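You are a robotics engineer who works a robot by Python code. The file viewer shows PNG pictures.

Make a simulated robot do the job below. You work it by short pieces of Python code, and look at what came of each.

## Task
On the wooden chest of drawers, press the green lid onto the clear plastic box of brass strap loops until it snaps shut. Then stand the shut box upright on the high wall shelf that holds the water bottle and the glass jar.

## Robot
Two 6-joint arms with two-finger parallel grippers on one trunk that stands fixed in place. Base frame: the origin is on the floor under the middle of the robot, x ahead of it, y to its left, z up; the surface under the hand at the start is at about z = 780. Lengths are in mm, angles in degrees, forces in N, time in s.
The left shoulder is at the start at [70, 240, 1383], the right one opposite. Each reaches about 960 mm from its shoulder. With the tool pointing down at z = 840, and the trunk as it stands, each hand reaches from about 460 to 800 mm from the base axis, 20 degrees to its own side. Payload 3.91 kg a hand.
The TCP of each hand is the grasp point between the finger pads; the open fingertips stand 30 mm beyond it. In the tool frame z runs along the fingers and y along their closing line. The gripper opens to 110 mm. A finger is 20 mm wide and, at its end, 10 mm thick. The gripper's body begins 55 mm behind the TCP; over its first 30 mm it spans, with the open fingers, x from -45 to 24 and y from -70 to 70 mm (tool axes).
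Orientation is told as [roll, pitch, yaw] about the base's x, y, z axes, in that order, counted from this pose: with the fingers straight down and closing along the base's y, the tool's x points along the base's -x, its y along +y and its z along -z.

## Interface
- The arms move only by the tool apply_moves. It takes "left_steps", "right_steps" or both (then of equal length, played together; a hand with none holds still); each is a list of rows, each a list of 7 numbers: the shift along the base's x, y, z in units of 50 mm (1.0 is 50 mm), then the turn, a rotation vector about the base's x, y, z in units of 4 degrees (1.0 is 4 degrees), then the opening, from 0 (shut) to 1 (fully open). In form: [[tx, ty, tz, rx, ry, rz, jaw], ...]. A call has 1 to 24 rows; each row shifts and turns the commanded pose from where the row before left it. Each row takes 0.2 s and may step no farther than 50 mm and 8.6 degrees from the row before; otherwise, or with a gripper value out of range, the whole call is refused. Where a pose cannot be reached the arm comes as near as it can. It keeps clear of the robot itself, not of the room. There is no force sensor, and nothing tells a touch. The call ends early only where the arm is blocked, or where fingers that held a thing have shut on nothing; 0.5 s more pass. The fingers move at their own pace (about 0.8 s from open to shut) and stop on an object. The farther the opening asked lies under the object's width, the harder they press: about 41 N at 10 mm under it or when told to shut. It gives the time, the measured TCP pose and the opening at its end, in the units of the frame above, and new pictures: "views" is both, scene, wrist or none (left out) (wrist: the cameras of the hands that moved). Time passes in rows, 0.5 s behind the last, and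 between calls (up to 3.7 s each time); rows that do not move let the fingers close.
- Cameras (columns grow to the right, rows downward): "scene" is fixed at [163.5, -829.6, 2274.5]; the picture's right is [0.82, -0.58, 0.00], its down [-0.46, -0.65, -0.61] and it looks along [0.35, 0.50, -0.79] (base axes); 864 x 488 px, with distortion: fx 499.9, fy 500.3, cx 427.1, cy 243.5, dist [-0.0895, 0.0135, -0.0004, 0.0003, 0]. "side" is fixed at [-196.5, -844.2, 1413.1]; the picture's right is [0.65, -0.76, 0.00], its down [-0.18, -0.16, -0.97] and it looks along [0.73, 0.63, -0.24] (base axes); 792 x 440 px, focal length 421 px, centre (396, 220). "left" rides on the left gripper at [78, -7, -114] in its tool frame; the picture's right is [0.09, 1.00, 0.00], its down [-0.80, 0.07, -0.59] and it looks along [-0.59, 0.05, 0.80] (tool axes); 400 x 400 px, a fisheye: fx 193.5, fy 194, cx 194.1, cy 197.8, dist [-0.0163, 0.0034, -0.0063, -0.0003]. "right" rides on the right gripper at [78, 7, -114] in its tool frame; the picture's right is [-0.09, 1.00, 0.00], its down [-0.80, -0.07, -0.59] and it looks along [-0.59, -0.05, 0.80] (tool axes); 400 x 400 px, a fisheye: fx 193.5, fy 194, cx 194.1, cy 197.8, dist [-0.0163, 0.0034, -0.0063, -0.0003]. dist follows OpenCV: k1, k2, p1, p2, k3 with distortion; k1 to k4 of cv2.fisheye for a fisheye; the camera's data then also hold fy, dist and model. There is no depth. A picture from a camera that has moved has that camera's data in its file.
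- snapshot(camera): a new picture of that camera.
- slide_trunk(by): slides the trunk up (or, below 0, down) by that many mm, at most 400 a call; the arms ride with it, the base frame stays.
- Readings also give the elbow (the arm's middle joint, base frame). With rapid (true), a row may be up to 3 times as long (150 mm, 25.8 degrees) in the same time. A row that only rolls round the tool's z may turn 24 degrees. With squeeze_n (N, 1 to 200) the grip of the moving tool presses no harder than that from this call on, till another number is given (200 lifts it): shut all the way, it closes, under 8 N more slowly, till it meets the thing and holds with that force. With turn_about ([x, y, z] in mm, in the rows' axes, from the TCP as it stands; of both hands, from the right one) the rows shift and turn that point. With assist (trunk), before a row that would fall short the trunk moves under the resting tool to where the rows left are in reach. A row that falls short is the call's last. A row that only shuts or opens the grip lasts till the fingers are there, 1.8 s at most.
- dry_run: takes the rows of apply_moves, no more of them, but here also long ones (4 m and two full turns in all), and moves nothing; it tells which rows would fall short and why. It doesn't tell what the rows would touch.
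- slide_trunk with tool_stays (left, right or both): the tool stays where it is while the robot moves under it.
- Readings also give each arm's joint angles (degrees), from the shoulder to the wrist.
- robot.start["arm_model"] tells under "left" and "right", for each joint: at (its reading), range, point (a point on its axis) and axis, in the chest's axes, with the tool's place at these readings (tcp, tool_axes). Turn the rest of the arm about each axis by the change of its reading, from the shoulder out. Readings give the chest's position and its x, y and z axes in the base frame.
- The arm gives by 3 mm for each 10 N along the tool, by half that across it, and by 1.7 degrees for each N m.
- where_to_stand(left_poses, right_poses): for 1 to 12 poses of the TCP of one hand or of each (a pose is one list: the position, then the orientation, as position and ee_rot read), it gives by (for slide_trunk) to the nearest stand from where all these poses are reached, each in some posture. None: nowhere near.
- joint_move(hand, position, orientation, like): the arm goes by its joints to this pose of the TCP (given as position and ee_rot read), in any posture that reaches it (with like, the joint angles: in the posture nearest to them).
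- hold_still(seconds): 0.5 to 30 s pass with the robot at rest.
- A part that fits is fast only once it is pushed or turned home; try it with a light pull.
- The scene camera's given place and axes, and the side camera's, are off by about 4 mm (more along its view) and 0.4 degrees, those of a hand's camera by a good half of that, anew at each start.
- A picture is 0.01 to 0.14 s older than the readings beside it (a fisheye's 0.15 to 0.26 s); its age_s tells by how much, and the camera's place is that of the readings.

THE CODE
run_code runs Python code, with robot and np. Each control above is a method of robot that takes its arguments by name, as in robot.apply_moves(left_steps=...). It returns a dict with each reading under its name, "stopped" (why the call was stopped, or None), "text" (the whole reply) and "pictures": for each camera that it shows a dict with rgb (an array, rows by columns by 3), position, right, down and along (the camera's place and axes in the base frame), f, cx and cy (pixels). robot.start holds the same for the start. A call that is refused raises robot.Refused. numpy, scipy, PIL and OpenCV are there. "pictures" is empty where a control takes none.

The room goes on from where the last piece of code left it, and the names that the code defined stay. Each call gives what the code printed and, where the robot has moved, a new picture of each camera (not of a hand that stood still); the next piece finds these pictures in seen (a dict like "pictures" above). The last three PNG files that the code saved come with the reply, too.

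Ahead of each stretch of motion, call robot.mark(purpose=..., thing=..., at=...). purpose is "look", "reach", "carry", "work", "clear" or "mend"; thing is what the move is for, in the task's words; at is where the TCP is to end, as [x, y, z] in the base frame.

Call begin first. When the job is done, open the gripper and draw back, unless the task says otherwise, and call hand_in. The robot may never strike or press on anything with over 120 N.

Request:
begin()

```text
The code runs in /workdir/runs/start0.
clock: 0.0
left_position: [80.7, 310.3, 481.1]
left_ee_rot: [4.4, -5.6, -1.7]
left_grip_width: 110.1
left_joint angles: [-23.8, 5.0, 0.0, 49.7, 0.3, -20.2, 0.4]
left_elbow: [-76.0, 275.8, 1001.3]
right_position: [462.1, -479.3, 1468.2]
right_ee_rot: [0.1, -0.1, 0.0]
right_grip_width: 110.2
right_joint angles: [-2.5, 141.1, 0.0, 98.4, 140.6, -81.0, 5.3]
right_elbow: [106.0, -494.3, 1702.3]
trunk travel left (down, up): [-878.0, 62.0]
chest position: [2.2, -1.3, 1382.3]
chest axes: [[1.0, -0.0002, -0.0009], [0.0002, 1.0, 0.0009], [0.0009, -0.0009, 1.0]]
at 0 s; pictures: scene, right, left, side
```

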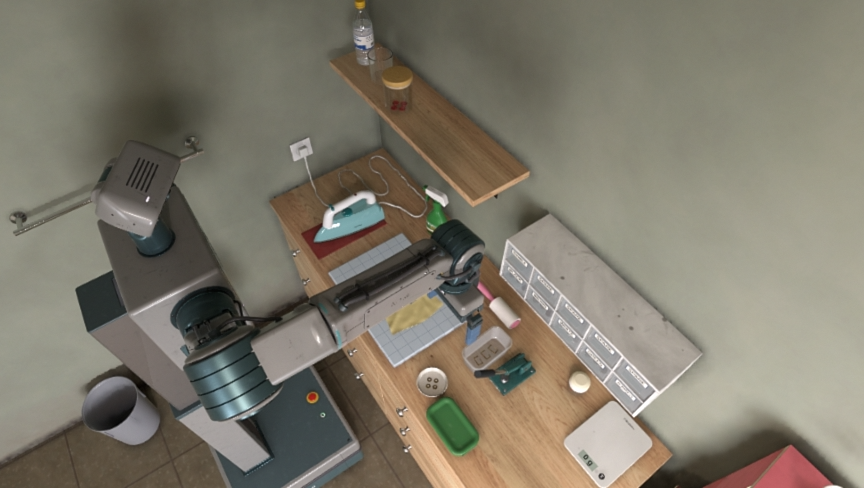

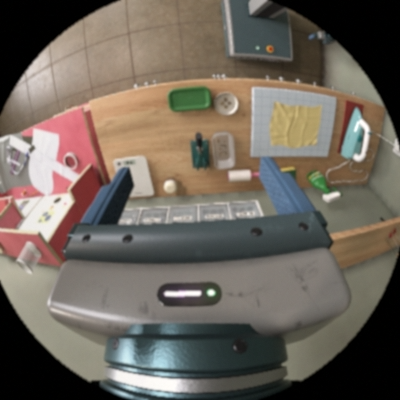

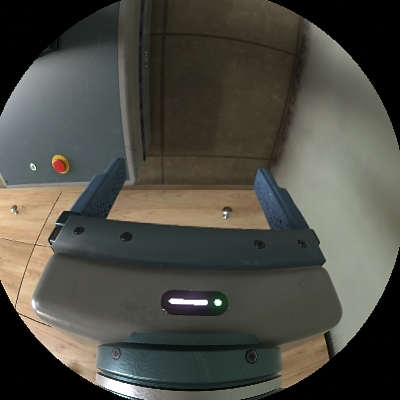

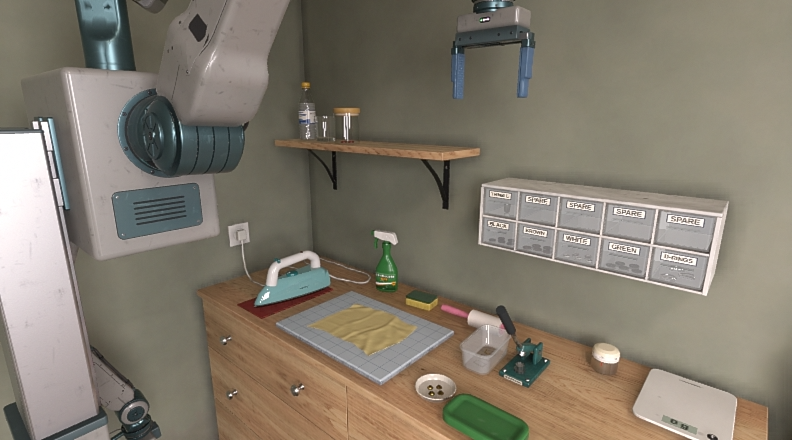

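```python
import cv2, json
from PIL import Image
print(robot.start.keys())
P0 = robot.start['pictures']
for k,v in P0.items():
    print(k, {a:(b if a!='rgb' else b.shape) for a,b in v.items()})
print(robot.start['arm_model'])
def crop(p, box, s, name):
    x0,y0,x1,y1=box
    im=Image.fromarray(np.array(p['rgb']).astype(np.uint8)).crop(box).resize(((x1-x0)*s,(y1-y0)*s),Image.BICUBIC)
    im.save(name)
crop(P0['scene'],(400,290,560,470),6,'a.png')
crop(P0['side'],(400,290,580,440),6,'b.png')
crop(P0['right'],(150,70,270,190),8,'c.png')
```

```text
dict_keys(['stopped', 'text', 'clock', 'left_position', 'left_ee_rot', 'left_grip_width', 'left_joint angles', 'left_elbow', 'right_position', 'right_ee_rot', 'right_grip_width', 'right_joint angles', 'right_elbow', 'trunk travel left (down, up)', 'chest position', 'chest axes', 'pictures', 'arm_model'])
scene {'position': array([ 163.5, -829.6, 2274.5]), 'right': array([ 0.8175, -0.576 ,  0.    ]), 'down': array([-0.4565, -0.6478, -0.6099]), 'along': array([ 0.3513,  0.4985, -0.7925]), 'f': 499.9, 'cx': 427.1, 'cy': 243.5, 'fy': 500.3, 'dist': array([-0.0895,  0.0135, -0.0004,  0.0003,  0.    ]), 'model': 'radial', 'age_s': 0.097, 'rgb': (488, 864, 3)}
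right {'position': array([ 385.8, -470.8, 1582.6]), 'right': array([0.0892, 0.996 , 0.0016]), 'down': array([ 0.8009, -0.0727,  0.5945]), 'along': array([ 0.5921, -0.0517, -0.8042]), 'f': 193.5, 'cx': 194.1, 'cy': 197.8, 'fy': 194.0, 'dist': array([-0.0163,  0.0034, -0.0063, -0.0003]), 'model': 'fisheye', 'age_s': 0.223, 'rgb': (400, 400, 3)}
left {'position': array([ -5.1, 299.4, 585. ]), 'right': array([-0.0646,  0.9955,  0.0684]), 'down': array([0.7403, 0.0019, 0.6723]), 'along': array([ 0.6691,  0.0941, -0.7372]), 'f': 193.5, 'cx': 194.1, 'cy': 197.8, 'fy': 194.0, 'dist': array([-0.0163,  0.0034, -0.0063, -0.0003]), 'model': 'fisheye', 'age_s': 0.184, 'rgb': (400, 400, 3)}
side {'position': array([-196.5, -844.2, 1413.1]), 'right': array([ 0.6524, -0.7579,  0.    ]), 'down': array([-0.185 , -0.1593, -0.9697]), 'along': array([ 0.735 ,  0.6326, -0.2441]), 'f': 420.9, 'cx': 396.0, 'cy': 220.0, 'age_s': 0.089, 'rgb': (440, 792, 3)}
{'left': {'at': [-23.84, 4.98, 0.0, 49.75, 0.32, -20.2, 0.38], 'range': [[-66.0, 170.0], [-23.0, 147.0], [0.0, 0.0], [2.0, 144.0], [-164.0, 164.0], [-115.0, 115.0], [-172.0, 172.0]], 'point': [[68.7, 167.0, 0.6], [68.7, 241.2, 0.5], [19.3, 251.8, -111.6], [-77.7, 276.5, -381.3], [-45.2, 284.1, -493.3], [62.3, 297.7, -712.9], [67.8, 301.7, -767.5]], 'axis': [[0.0, -1.0, 0.0009], [0.915, -0.0004, -0.4034], [0.0, 0.0, 0.0], [-0.035, -0.9963, -0.0785], [-0.4388, -0.0553, 0.8969], [-0.03, -0.9966, -0.0761], [-0.1016, -0.0727, 0.9922]], 'slides': [False, False, False, False, False, False, False], 'tcp': [81.6, 311.5, -901.4], 'tool_axes': [[-0.9945, 0.031, -0.0996], [0.0235, 0.9969, 0.0755], [0.1016, 0.0727, -0.9922]]}, 'right': {'at': [-2.47, 141.06, 0.0, 98.36, 140.56, -81.03, 5.29], 'range': [[-66.0, 170.0], [-23.0, 147.0], [0.0, 0.0], [2.0, 144.0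], [-164.0, 164.0], [-115.0, 115.0], [-172.0, 172.0]], 'point': [[68.7, -164.6, 0.9], [68.7, -238.8, 1.0], [72.7, -316.0, 96.6], [102.1, -496.2, 319.0], [219.0, -498.1, 316.4], [459.8, -475.8, 278.5], [459.9, -475.8, 223.5]], 'axis': [[0.0, -1.0, 0.0009], [-0.9991, 0.0, 0.0421], [0.0, 0.0, 0.0], [0.0265, 0.7784, 0.6272], [0.9837, 0.0912, -0.1547], [0.0924, -0.9957, 0.0005], [0.0013, -0.0004, -1.0]], 'slides': [False, False, False, False, False, False, False], 'tcp': [460.1, -475.8, 88.5], 'tool_axes': [[-1.0, -0.0003, -0.0013], [-0.0003, 1.0, -0.0004], [0.0013, -0.0004, -1.0]]}}
at 0 s; pictures: a.png, b.png, c.png
```

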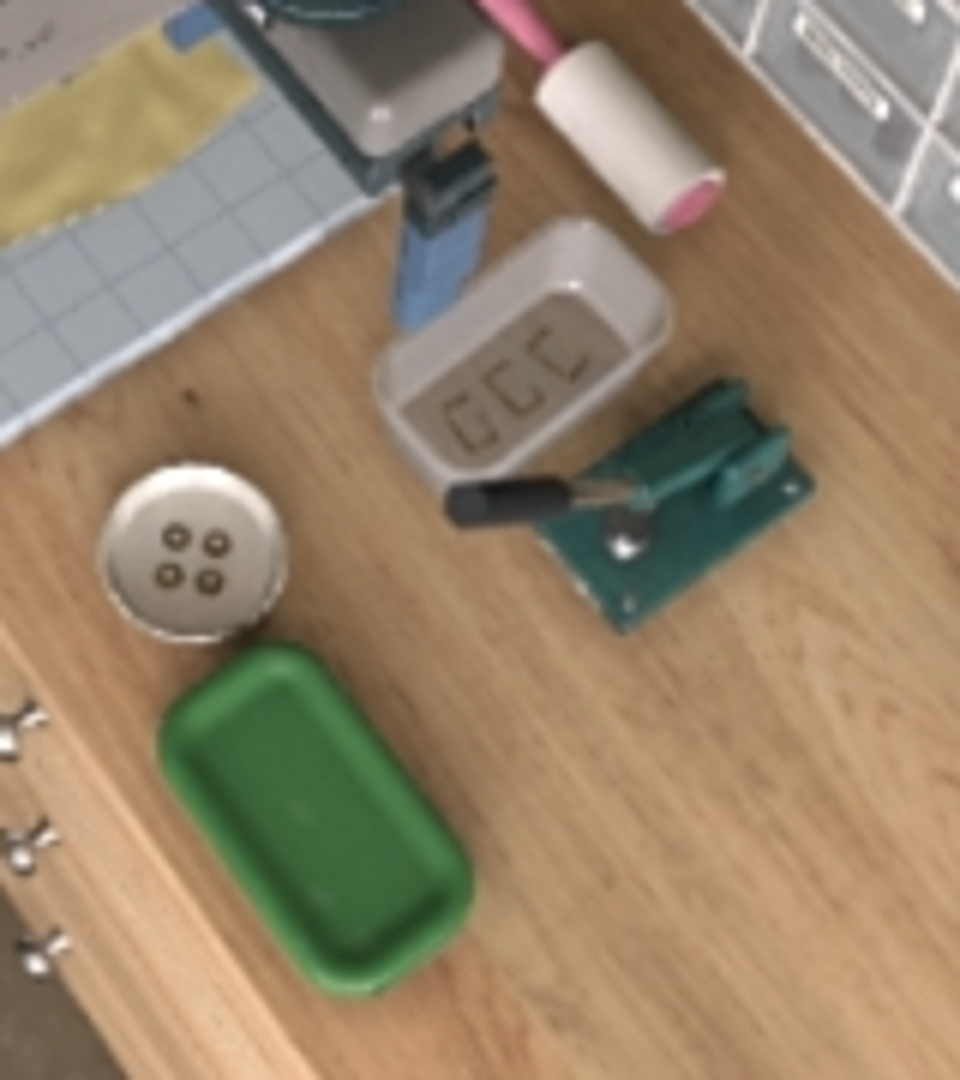

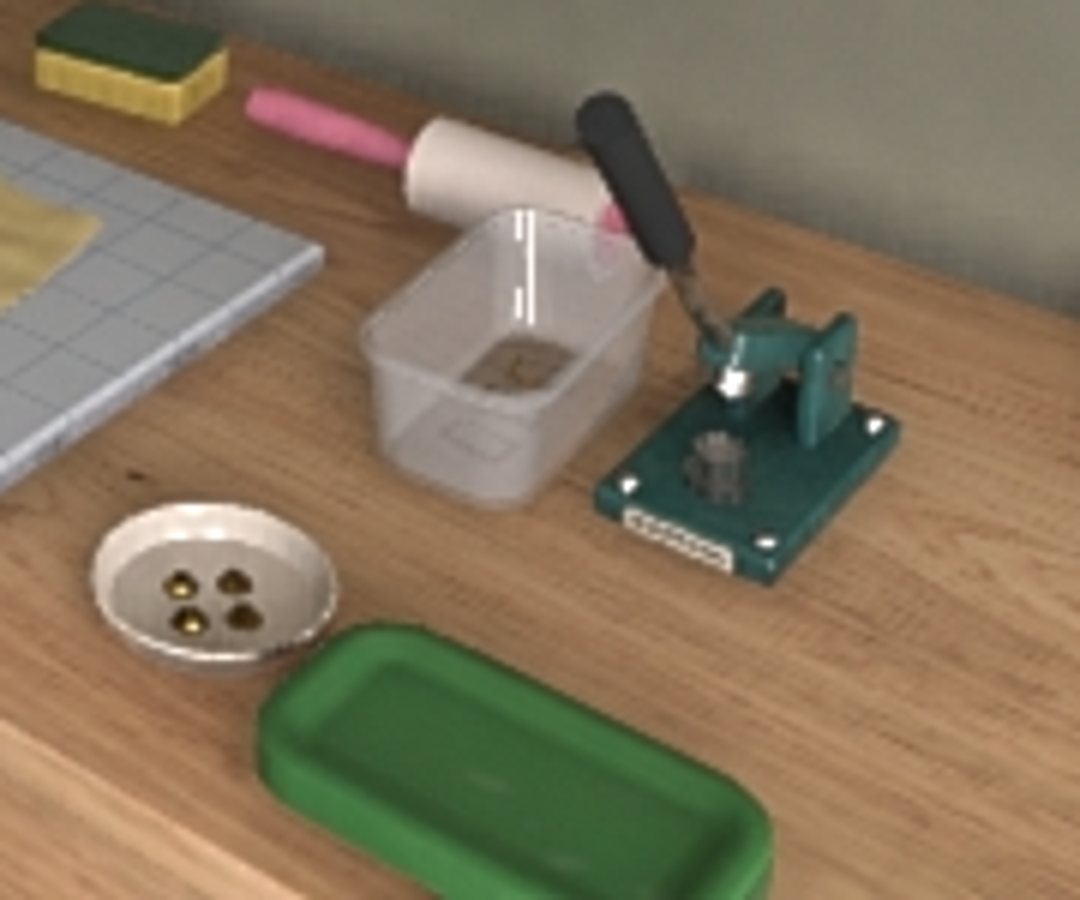

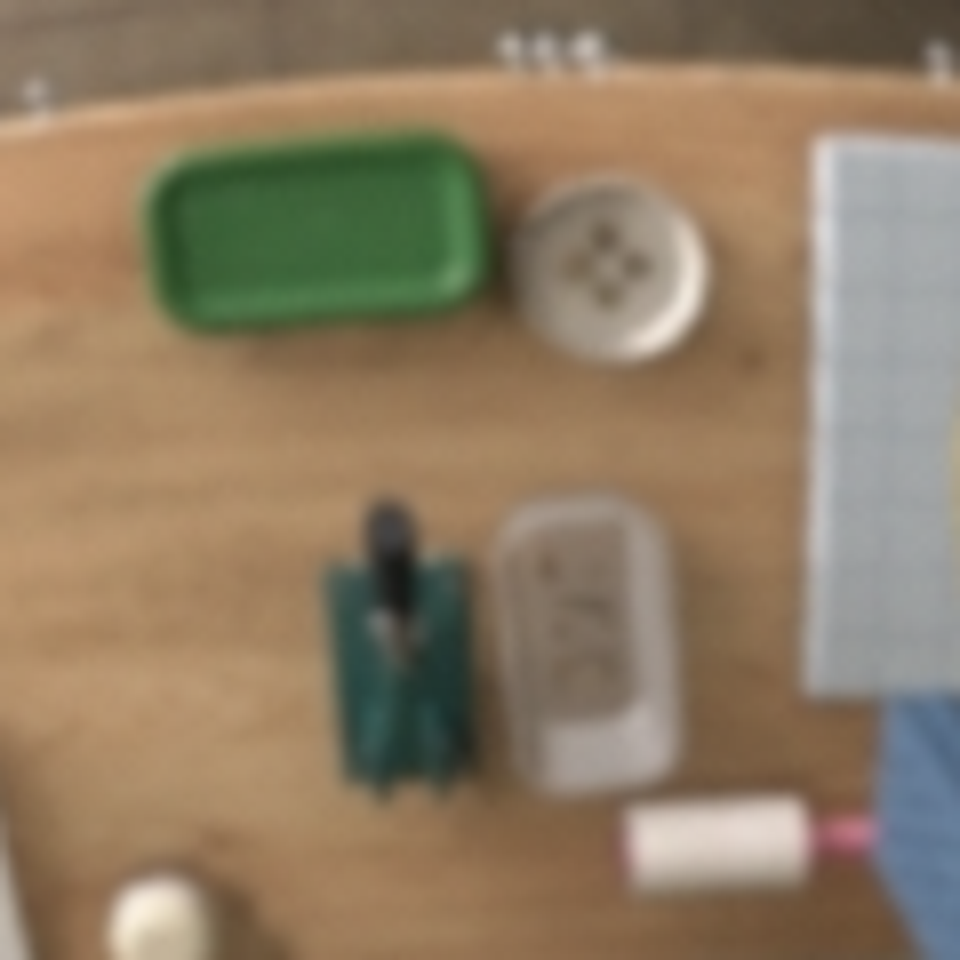

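```python
from scipy.spatial.transform import Rotation as Rot
from scipy.optimize import least_squares
def camR(p):
    R=np.array([p['right'],p['down'],p['along']],float)
    u,s,vt=np.linalg.svd(R); return u@vt
def Kmat(p): return np.array([[p['f'],0,p['cx']],[0,p.get('fy',p['f']),p['cy']],[0,0,1.]])
def proj(p,X):
    X=np.atleast_2d(np.array(X,float)); c=(X-np.array(p['position']))@camR(p).T
    m=p.get('model')
    if m=='fisheye':
        r=np.hypot(c[:,0],c[:,1]); th=np.arctan2(r,c[:,2]); k=p['dist']
        td=th*(1+k[0]*th**2+k[1]*th**4+k[2]*th**6+k[3]*th**8)
        x=c[:,0]/np.maximum(r,1e-9)*td; y=c[:,1]/np.maximum(r,1e-9)*td
    else:
        x=c[:,0]/c[:,2]; y=c[:,1]/c[:,2]
        if m=='radial':
            k1,k2,p1,p2,k3=p['dist']; r2=x*x+y*y; g=1+k1*r2+k2*r2**2+k3*r2**3
            x,y=x*g+2*p1*x*y+p2*(r2+2*x*x), y*g+p1*(r2+2*y*y)+2*p2*x*y
    return np.c_[x*p['f']+p['cx'], y*p.get('fy',p['f'])+p['cy']]
def ray(p,uv):
    uv=np.array(uv,float).reshape(-1,1,2); m=p.get('model')
    if m=='fisheye':
        x=(uv[:,0,0]-p['cx'])/p['f']; y=(uv[:,0,1]-p['cy'])/p['fy']; td=np.hypot(x,y); th=td.copy(); k=p['dist']
        for i in range(30): th=td/(1+k[0]*th**2+k[1]*th**4+k[2]*th**6+k[3]*th**8)
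        d=np.c_[x/np.maximum(td,1e-9)*np.sin(th),y/np.maximum(td,1e-9)*np.sin(th),np.cos(th)]
    else:
        n=cv2.undistortPoints(uv,Kmat(p),np.array(p['dist']) if m=='radial' else None).reshape(-1,2)
        d=np.c_[n,np.ones(len(n))]
    d=d@camR(p); return d/np.linalg.norm(d,axis=1)[:,None]
def onz(p,uv,z):
    d=ray(p,uv); o=np.array(p['position']); return o+d*((z-o[2])/d[:,2])[:,None]
def tri(obs):
    A=np.zeros((3,3)); b=np.zeros(3)
    for p,uv in obs:
        d=ray(p,uv)[0]; M=np.eye(3)-np.outer(d,d); A+=M; b+=M@np.array(p['position'])
    X=np.linalg.solve(A,b)
    return X.round(1),[ (proj(p,X)[0]-np.array(uv)).round(1) for p,uv in obs]
def un(box,s,uv): return (box[0]+(uv[0]+.5)/s-.5, box[1]+(uv[1]+.5)/s-.5)
np.set_printoptions(suppress=True,precision=2,linewidth=160)
A=lambda uv:un((400,290),6,uv); B=A; C=lambda uv:un((150,70),8,uv)
S,D,W=P0['scene'],P0['side'],P0['right']
print('knot',tri([(S,A((190,397))),(D,B((135,475)))]), tri([(S,A((190,397))),(D,B((135,475))),(W,C((750,357)))]))
print('screw1',tri([(S,A((630,604))),(D,B((766,542)))]))
print('screw2',tri([(S,A((792,488))),(D,B((875,426)))]))
print('eyelets',tri([(S,A((177,538))),(D,B((180,585)))]),tri([(S,A((208,581))),(D,B((243,617)))]))
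print('handle tip',tri([(S,A((462,505))),(D,B((603,110))),(W,C((390,520)))]))
print('handle base',tri([(S,A((565,497))),(D,B((672,255))),(W,C((398,610)))]))
print('roller end',tri([(S,A((692,203))),(W,C((625,848)))]))
def avg(cam,n=8):
    ims=[];p=None
    for i in range(n):
        p=robot.snapshot(camera=cam)['pictures'][cam]; ims.append(np.array(p['rgb']).astype(float))
    p=dict(p); p['rgb']=np.mean(ims,0); p['sd']=np.std(ims,0).mean(); return p
r=robot.snapshot(camera='scene'); print(r['text'])
print(np.abs(r['pictures']['scene']['rgb'].astype(float)-S['rgb']).mean())
crop(S,(310,0,550,220),5,'a.png')
crop(D,(260,60,500,220),5,'b.png')
crop(W,(0,0,400,400),3,'c.png')
```

```text
knot (array([ 574.8, -269.2,  775.6]), [array([-0., -0.]), array([0., 0.])]) (array([ 566.3, -275.9,  783.9]), [array([-0.9,  1.9]), array([ 0.1, -0.4]), array([0.7, 1.2])])
screw1 (array([ 689.2, -500.3,  788. ]), [array([0.3, 0.3]), array([-0.5, -0.2])])
screw2 (array([ 800.4, -501.1,  787.2]), [array([0.3, 0.2]), array([-0.4, -0.1])])
eyelets (array([ 521.6, -332.2,  780.1]), [array([-0., -0.]), array([0., 0.])]) (array([ 521.5, -361.5,  779.9]), [array([0.3, 0.2]), array([-0.4, -0.1])])
handle tip (array([ 573.8, -472.7, 1012.2]), [array([-0.8,  1.7]), array([-0.6, -0.3]), array([0.4, 1.5])])
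handle base (array([ 645. , -472.4,  924.7]), [array([-0.9,  1.4]), array([-0. , -0.2]), array([0.4, 1.1])])
roller end (array([ 859.2, -347. ,  792.5]), [array([-0.7,  2.1]), array([0.8, 1.3])])
taken
0.8263454070532281
at 0 s; pictures: a.png, b.png, c.png
```

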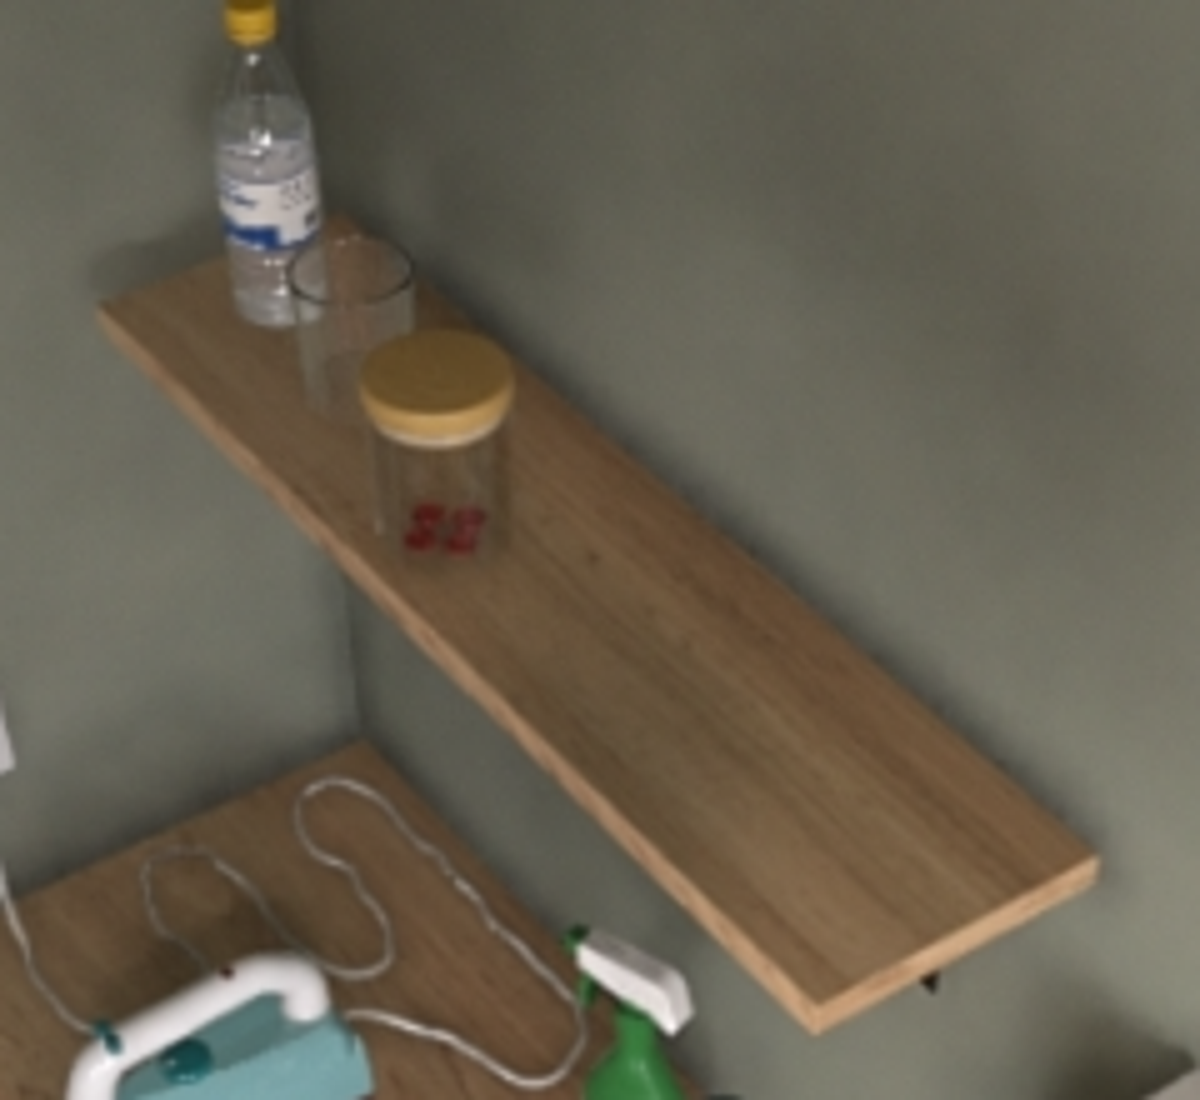

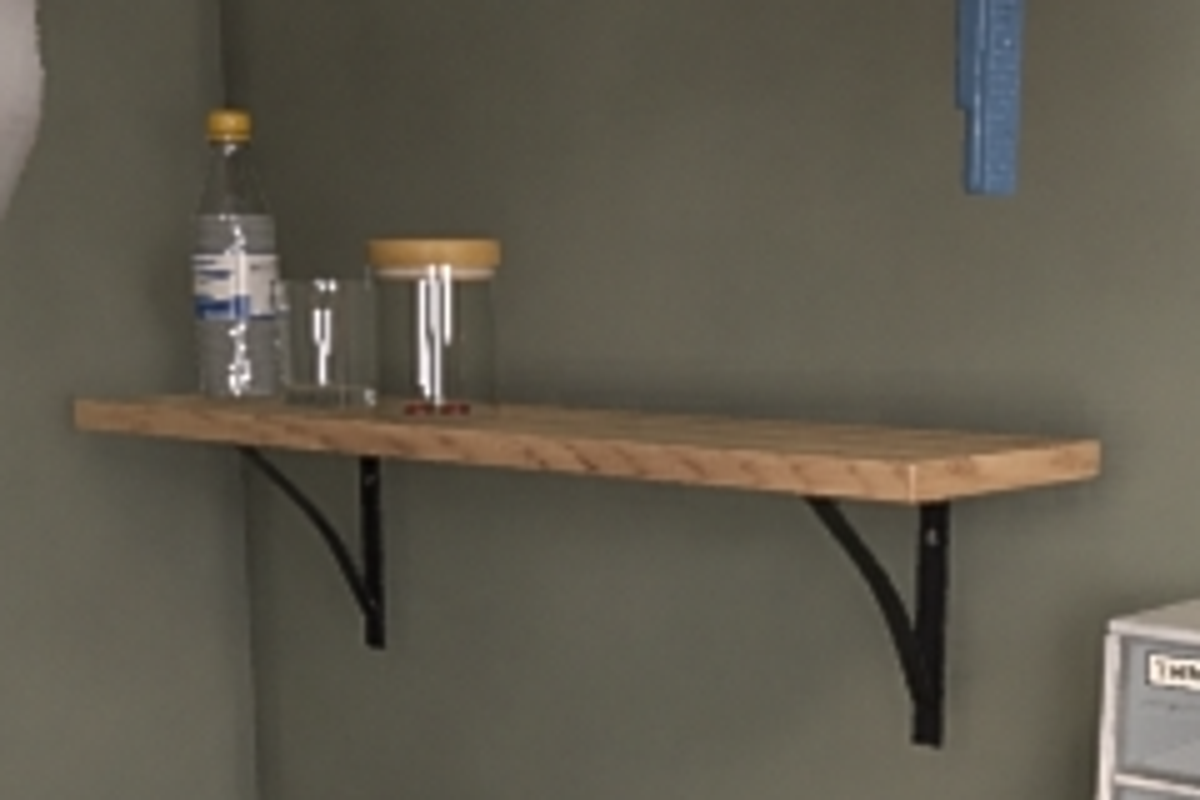

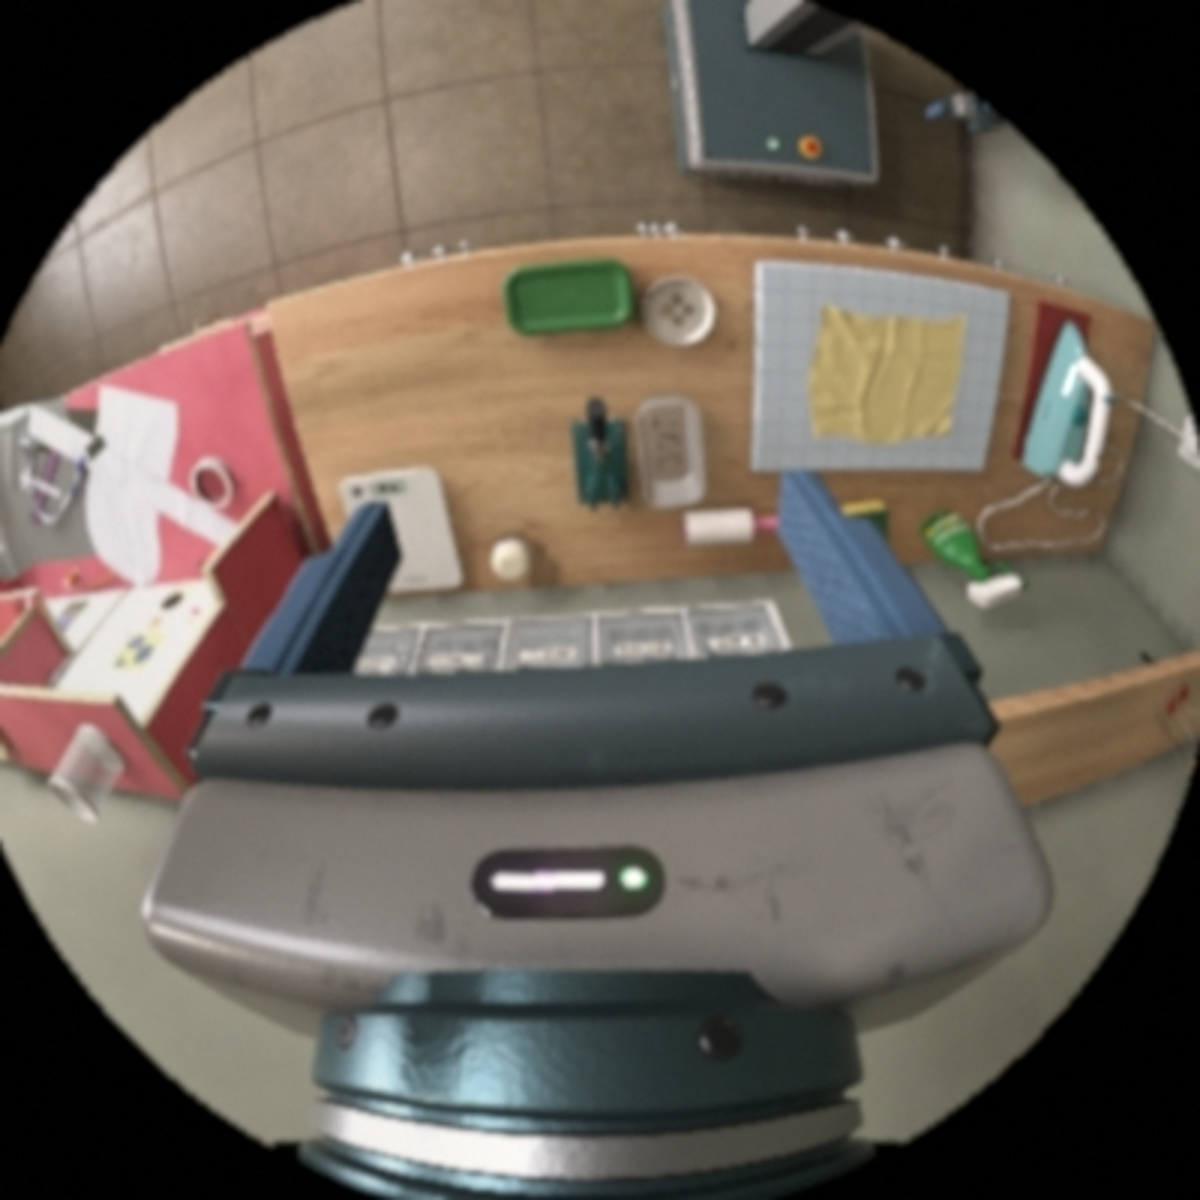

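```python
S,D,W=avg('scene'),avg('side'),avg('right')
A2=lambda uv:un((310,0),5,uv); B2=lambda uv:un((260,60),5,uv)
print('shelf FR top',tri([(S,A2((817,1006))),(D,B2((913,463)))]))
print('shelf FR bot',tri([(S,A2((815,1034))),(D,B2((913,503)))]))
print('shelf BR top',tri([(S,A2((1099,855))),(D,B2((1100,439)))]))
print('shelf FL top',tri([(S,A2((98,305))),(D,B2((75,401)))]))
print('jar lid top',tri([(S,A2((438,372))),(D,B2((435,240)))]))
print('bottle cap',tri([(S,A2((251,18))),(D,B2((229,122)))]))
print('organizer FL top',tri([(S,(506,240)),(D,(482,184))]), 'FR top',tri([(S,(655,391)),(D,(724,214))]),'FL bot',tri([(S,(499,274)),(D,(478,244))]))
def ortho(p,z,xr,yr,s=3):
    xs=np.arange(xr[1],xr[0],-1/s); ys=np.arange(yr[1],yr[0],-1/s)
    X,Y=np.meshgrid(xs,ys,indexing='ij'); uv=proj(p,np.c_[X.ravel(),Y.ravel(),np.full(X.size,z)]).astype(np.float32)
    im=cv2.remap(np.array(p['rgb']).astype(np.float32),uv[:,0].reshape(X.shape),uv[:,1].reshape(X.shape),cv2.INTER_CUBIC)
    im=np.clip(im,0,255).astype(np.uint8).copy()
    for x in range(int(np.ceil(xr[0]/50)*50),xr[1],50):
        r=int((xr[1]-x)*s); cv2.line(im,(0,r),(im.shape[1],r),(255,255,0),1); cv2.putText(im,str(x),(2,r-2),0,.45,(255,255,255),1)
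    for y in range(int(np.ceil(yr[0]/50)*50),yr[1],50):
        c=int((yr[1]-y)*s); cv2.line(im,(c,0),(c,im.shape[0]),(255,255,0),1); cv2.putText(im,str(y),(c+2,12),0,.45,(255,255,255),1)
    return im
Image.fromarray(np.hstack([ortho(p,778,(400,920),(-620,-250),1.6) for p in (S,D,W)])).save('a.png')
crop(S,(455,315,545,400),12,'b.png')
crop(D,(450,295,560,395),10,'c.png')
```

```text
shelf FR top (array([ 769.1, -179.1, 1311.8]), [array([0.3, 0.1]), array([-0.3, -0.1])])
shelf FR bot (array([ 769.6, -179.4, 1289.9]), [array([0.3, 0.2]), array([-0.4, -0.1])])
shelf BR top (array([ 965.1, -182.2, 1313.7]), [array([0.5, 0.2]), array([-0.5, -0.1])])
shelf FL top (array([ 770.4,  618.9, 1314.3]), [array([-0.2, -0.1]), array([0.2, 0.1])])
jar lid top (array([ 822.8,  256.6, 1434.6]), [array([0.1, 0. ]), array([-0.1, -0. ])])
bottle cap (array([ 866.6,  531.9, 1525.5]), [array([-0.1, -0. ]), array([0.1, 0. ])])
organizer FL top (array([ 804.7, -285.8, 1230.7]), [array([0.6, 0.3]), array([-0.6, -0.1])]) FR top (array([ 801.1, -801.7, 1228.8]), [array([2.5, 2.4]), array([-4.6, -0.6])]) FL bot (array([ 810.2, -280.2, 1059.1]), [array([0.4, 0.2]), array([-0.4, -0.1])])
at 0 s; pictures: a.png, b.png, c.png
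```

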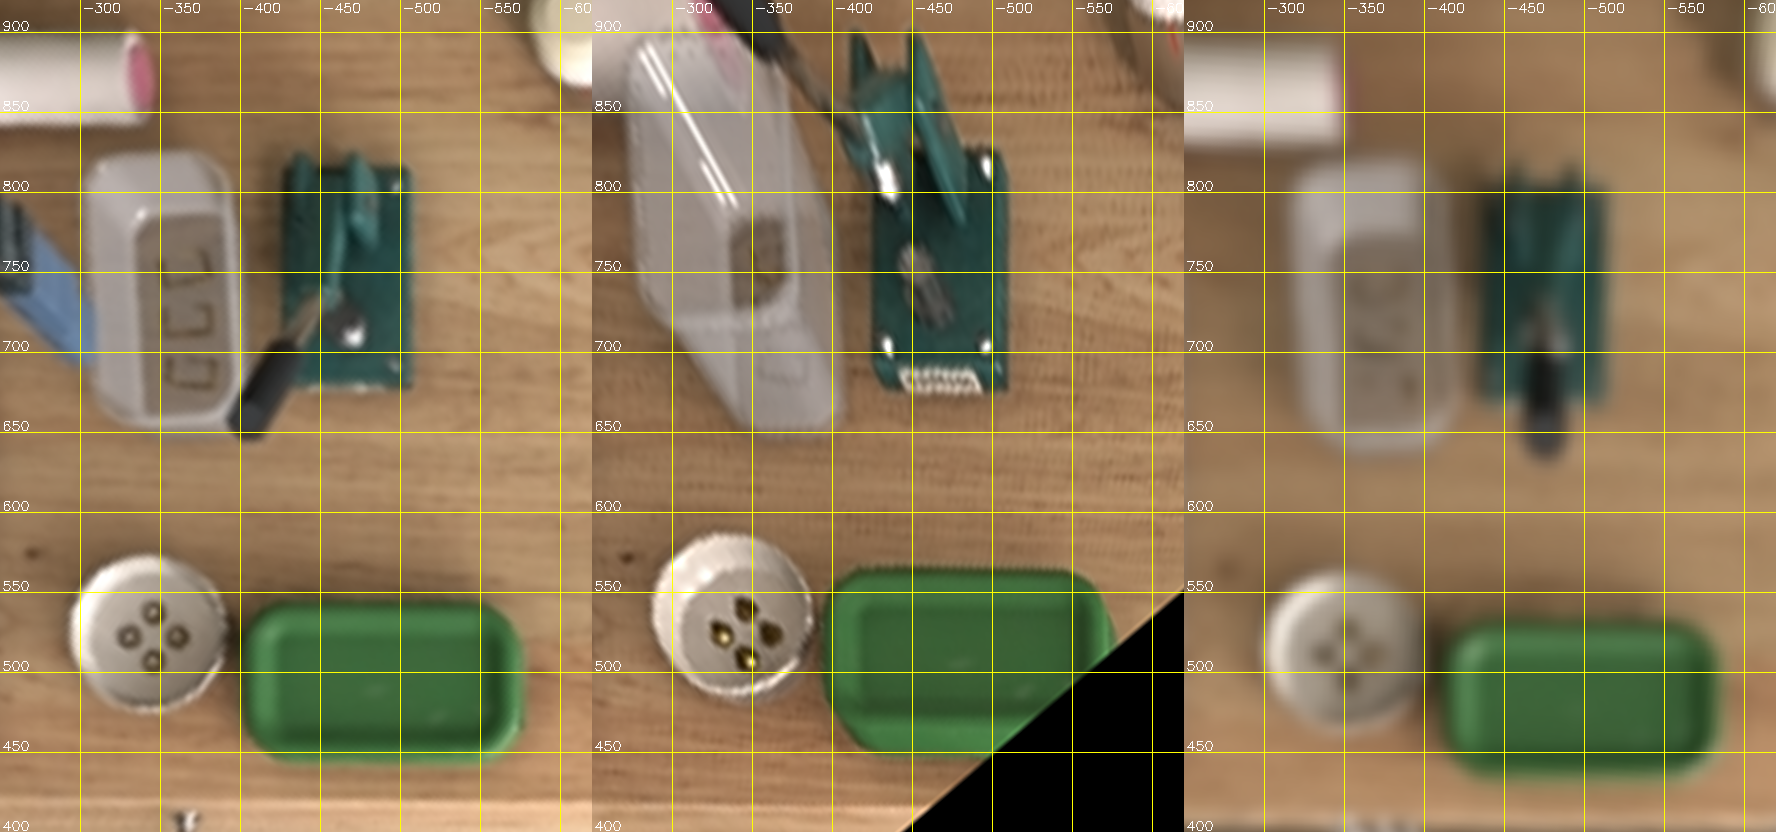

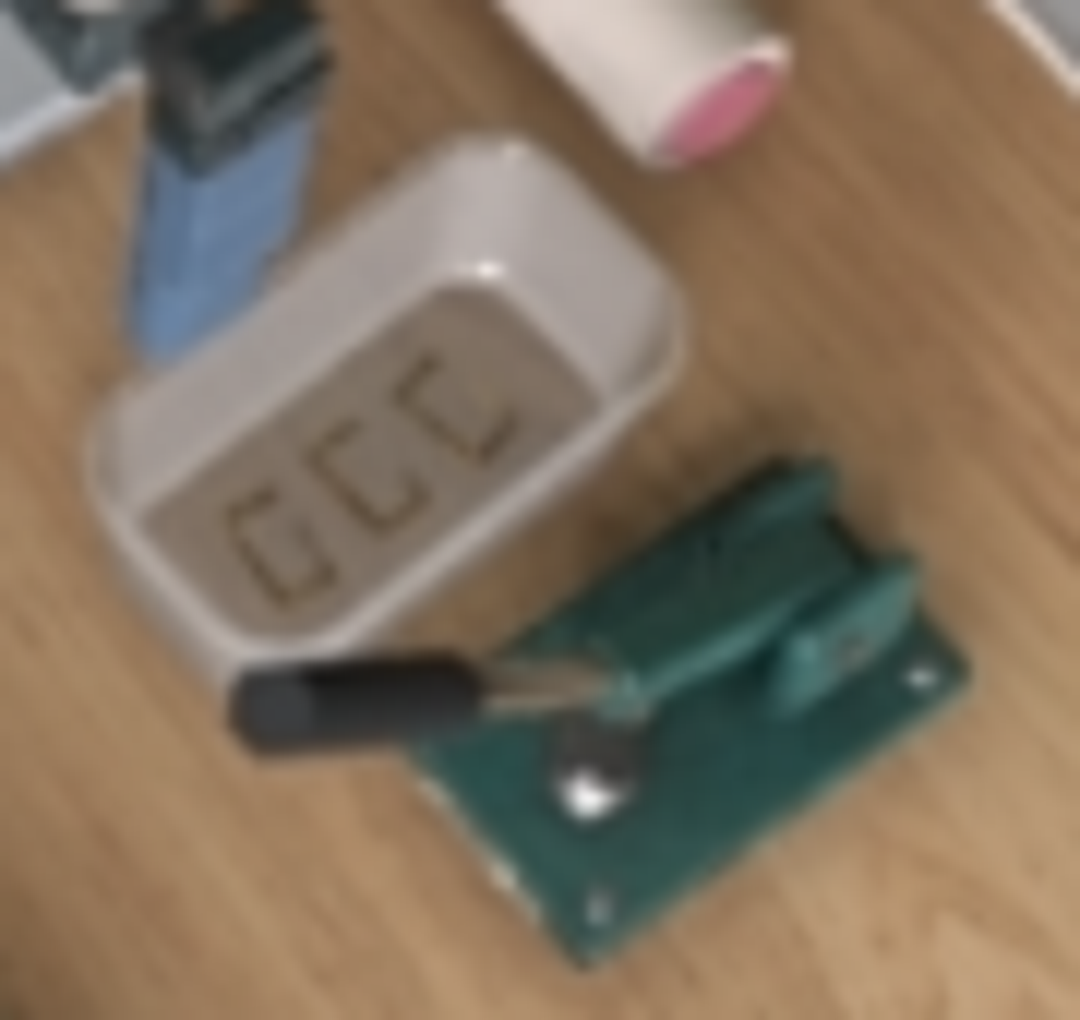

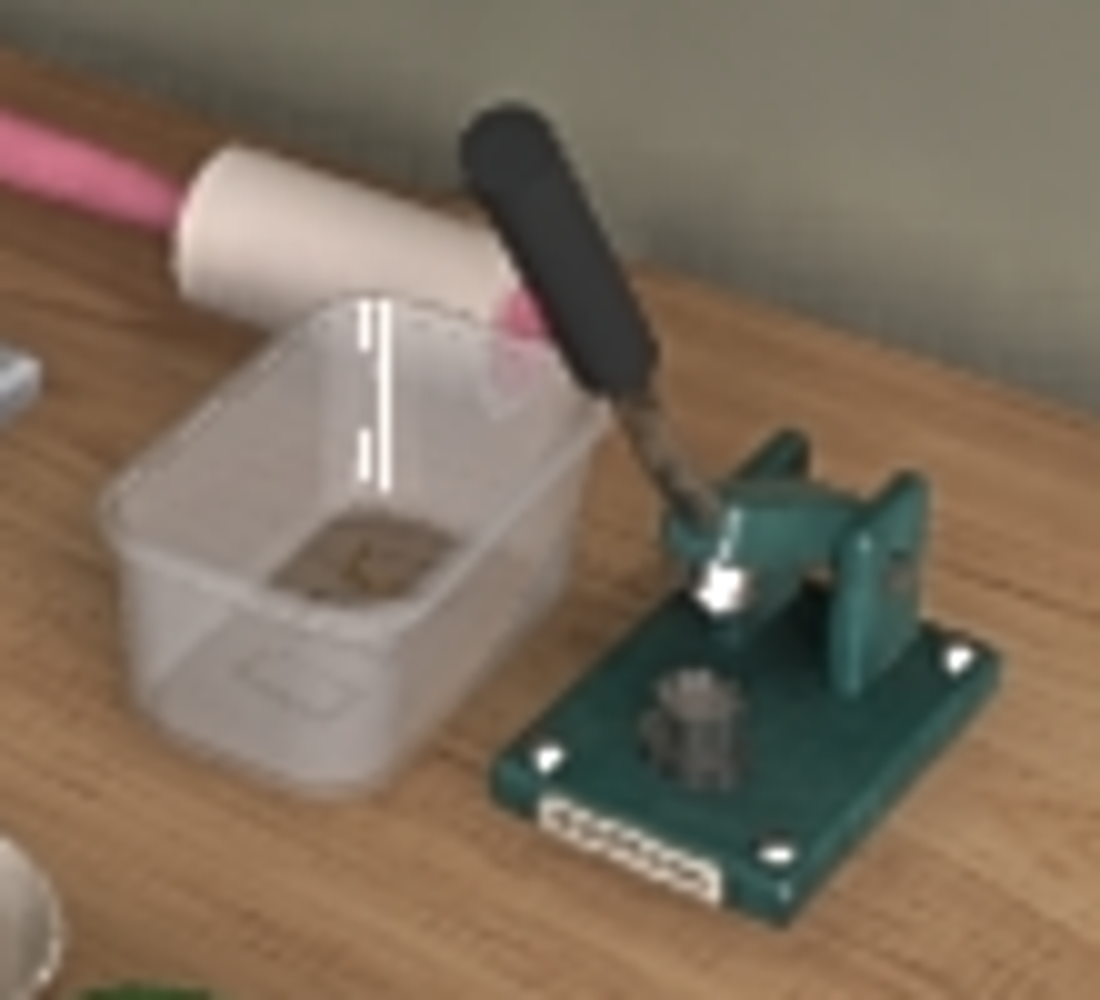

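```python
def rrect(cx,cy,z,L,Wd,r,yaw,n=14,m=20):
    pts=[]
    cs=[(L/2-r,Wd/2-r),(-L/2+r,Wd/2-r),(-L/2+r,-Wd/2+r),(L/2-r,-Wd/2+r)]
    for i,(a,b) in enumerate(cs):
        t=np.linspace(i*np.pi/2,(i+1)*np.pi/2,n); arc=np.c_[a+r*np.cos(t),b+r*np.sin(t)]; pts.append(arc)
        a2,b2=cs[(i+1)%4]; nx=np.array([a2+r*np.cos(t[-1]),b2+r*np.sin(t[-1])])
        pts.append(np.linspace(arc[-1],nx,m)[1:-1])
    P=np.vstack(pts); c,s=np.cos(np.radians(yaw)),np.sin(np.radians(yaw))
    return np.c_[cx+c*P[:,0]-s*P[:,1],cy+s*P[:,0]+c*P[:,1],np.full(len(P),z)]
def pdist(poly,uv):
    uv=np.atleast_2d(uv); a=poly; b=np.roll(poly,-1,0); ab=b-a; out=[]
    for q in uv:
        t=np.clip(((q-a)*ab).sum(1)/np.maximum((ab*ab).sum(1),1e-12),0,1); dv=q-(a+ab*t[:,None]); d=np.linalg.norm(dv,axis=1); i=d.argmin()
        out.append(d[i]*np.sign(ab[i,0]*dv[i,1]-ab[i,1]*dv[i,0]))
    return np.array(out)
def over(p,box,s,polys,name=None,cols=None):
    x0,y0,x1,y1=box
    im=np.array(Image.fromarray(np.clip(np.array(p['rgb']),0,255).astype(np.uint8)).crop(box).resize(((x1-x0)*s,(y1-y0)*s),Image.BICUBIC))
    cols=cols or [(255,0,0),(0,255,255),(255,255,0),(255,0,255),(0,0,255),(255,255,255)]
    for i,P in enumerate(polys):
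        uv=(proj(p,P)-[x0,y0]+.5)*s-.5
        cv2.polylines(im,[(uv*16).round().astype(np.int32)],True,cols[i%len(cols)],1,cv2.LINE_AA,4)
    if name: Image.fromarray(im).save(name)
    return im
sR=[un((455,315),12,u) for u in [(84,470),(100,412),(350,212),(440,145),(500,130),(560,165),(640,245),(688,315),(668,378),(560,470),(450,556),(350,636),(160,585),(110,530)]]
dR=[un((450,295),10,u) for u in [(100,520),(120,488),(200,412),(290,325),(340,298),(400,296),(480,317),(600,420),(520,512),(430,612),(340,641),(270,625),(180,588),(120,555)]]
def f(x):
    P=rrect(*x); return np.r_[pdist(proj(S,P),np.array(sR)),pdist(proj(D,P),np.array(dR))]
o=least_squares(f,[720,-368,845,160,92,22,0]); print(o.x,np.round(o.fun,2)); boxfit=o.x
bot=rrect(boxfit[0],boxfit[1],776,boxfit[3]-18,boxfit[4]-18,boxfit[5]-6,boxfit[6])
over(S,(455,315,545,400),10,[rrect(*boxfit),bot],'a.png'); over(D,(450,295,560,395),10,[rrect(*boxfit),bot],'b.png')
Image.fromarray(np.hstack([over(S,(415,385,495,465),10,[]),over(D,(435,360,540,440),10,[])])).save('c.png')
```

```text
[ 719.59 -368.51  831.75  167.84   89.02   25.86    5.1 ] [-0.26  0.42  0.21 -0.09  0.13 -0.5  -0.72 -0.39  0.05  0.04 -0.42 -0.72 -0.34 -0.51 -0.46 -0.18 -0.08  0.14  0.56  0.93  1.09  0.25  0.38  0.31  0.81  0.84
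  0.35 -0.28]
at 0 s; pictures: a.png, b.png, c.png
```

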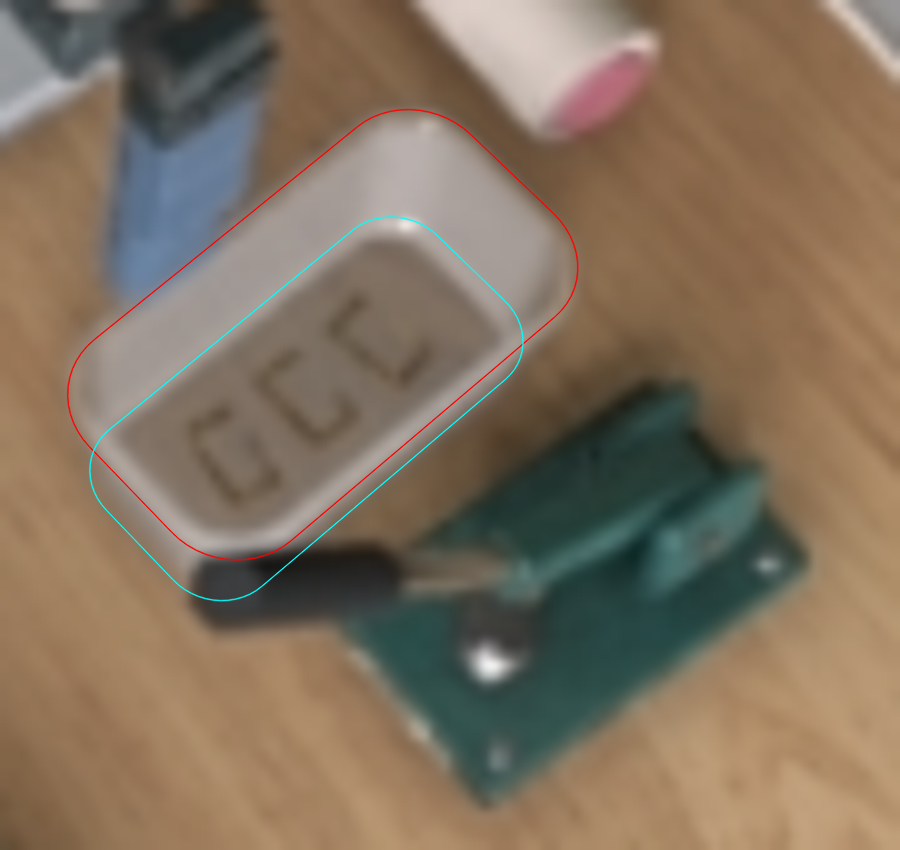

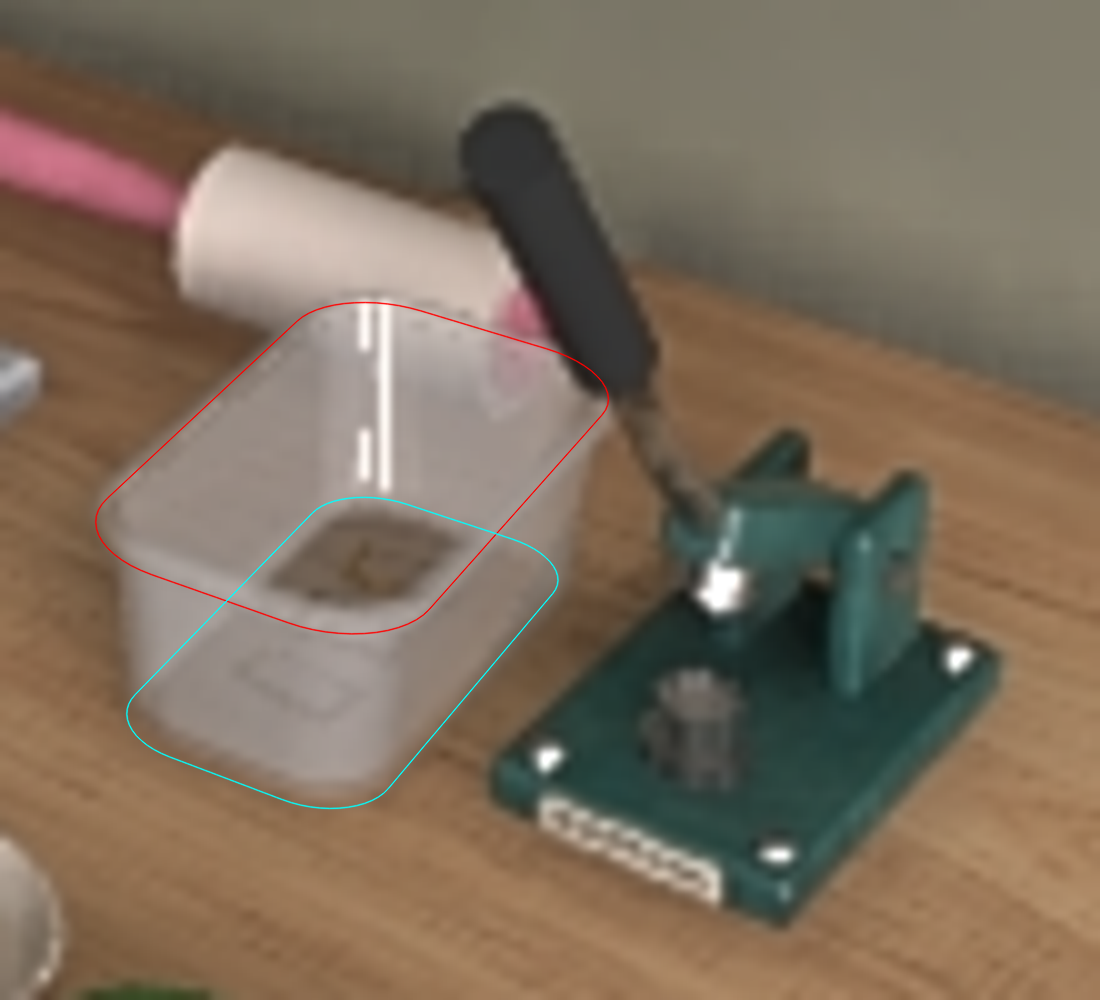

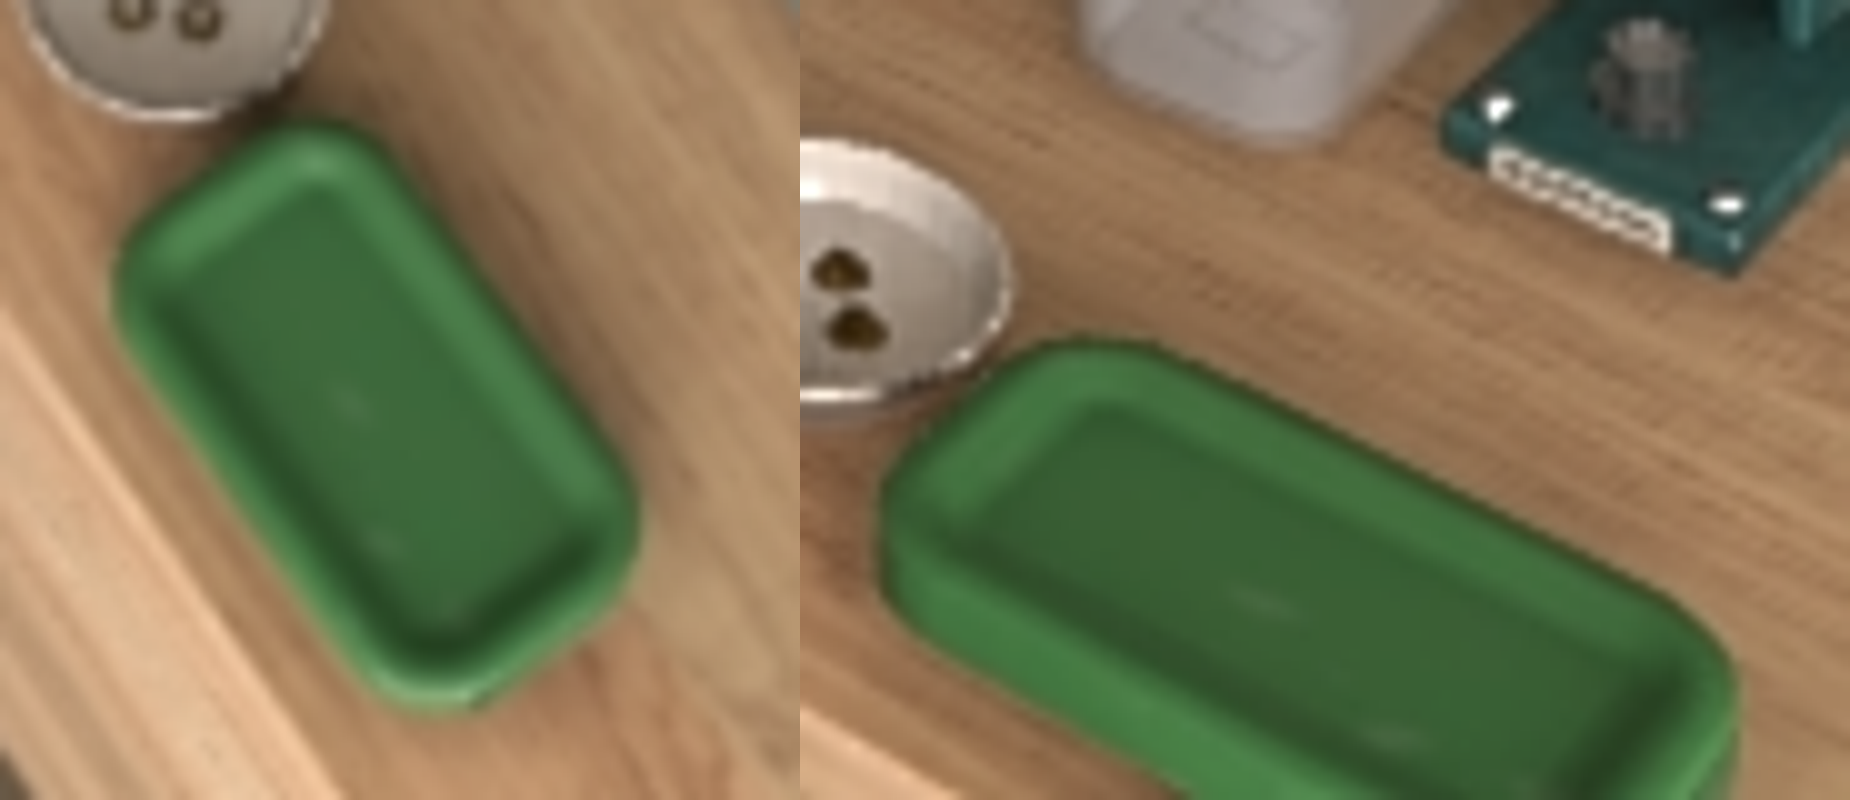

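```python
R0=np.diag([-1.,1,-1])
def toolR(e): return Rot.from_euler('xyz',e,degrees=True).as_matrix()@R0
def eul(R): return Rot.from_matrix(R@R0.T).as_euler('xyz',degrees=True)
st=robot.start; p=np.array(st['right_position']); R=toolR(st['right_ee_rot'])
def rect(x0,x1,y0,y1,z): return np.array([[x0,y0,z],[x1,y0,z],[x1,y1,z],[x0,y1,z]],float)
polys=[rect(-45,24,-70,70,-55),rect(-45,24,-70,70,-85),rect(-10,10,55,65,30),rect(-10,10,-65,-55,30),rect(-45,24,-70,70,-125)]
polys=[q@R.T+p for q in polys]
over(D,(430,0,560,115),9,polys,'a.png'); over(S,(380,205,510,360),7,polys,'b.png')
over(D,(430,0,560,115),9,[],'c.png')
for pose in ([490,-493,810,0,0,90],[490,-493,810,0,0,-90],[719,-369,850,0,0,5],[719,-369,830,0,-30,5],[865,-70,1365,0,-30,5],[865,-70,1365,0,-20,5],[865,-70,1400,0,-25,5],[865,-70,1400,0,-15,5]):
    print(pose, robot.where_to_stand(right_poses=[pose])['text'])
```

```text
[490, -493, 810, 0, 0, 90] by: 0.0
[490, -493, 810, 0, 0, -90] by: 0.0
[719, -369, 850, 0, 0, 5] by: -200.0
[719, -369, 830, 0, -30, 5] by: -200.0
[865, -70, 1365, 0, -30, 5] by: None
[865, -70, 1365, 0, -20, 5] by: None
[865, -70, 1400, 0, -25, 5] by: None
[865, -70, 1400, 0, -15, 5] by: None
at 0 s; pictures: scene, side, a.png, b.png, c.png
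```

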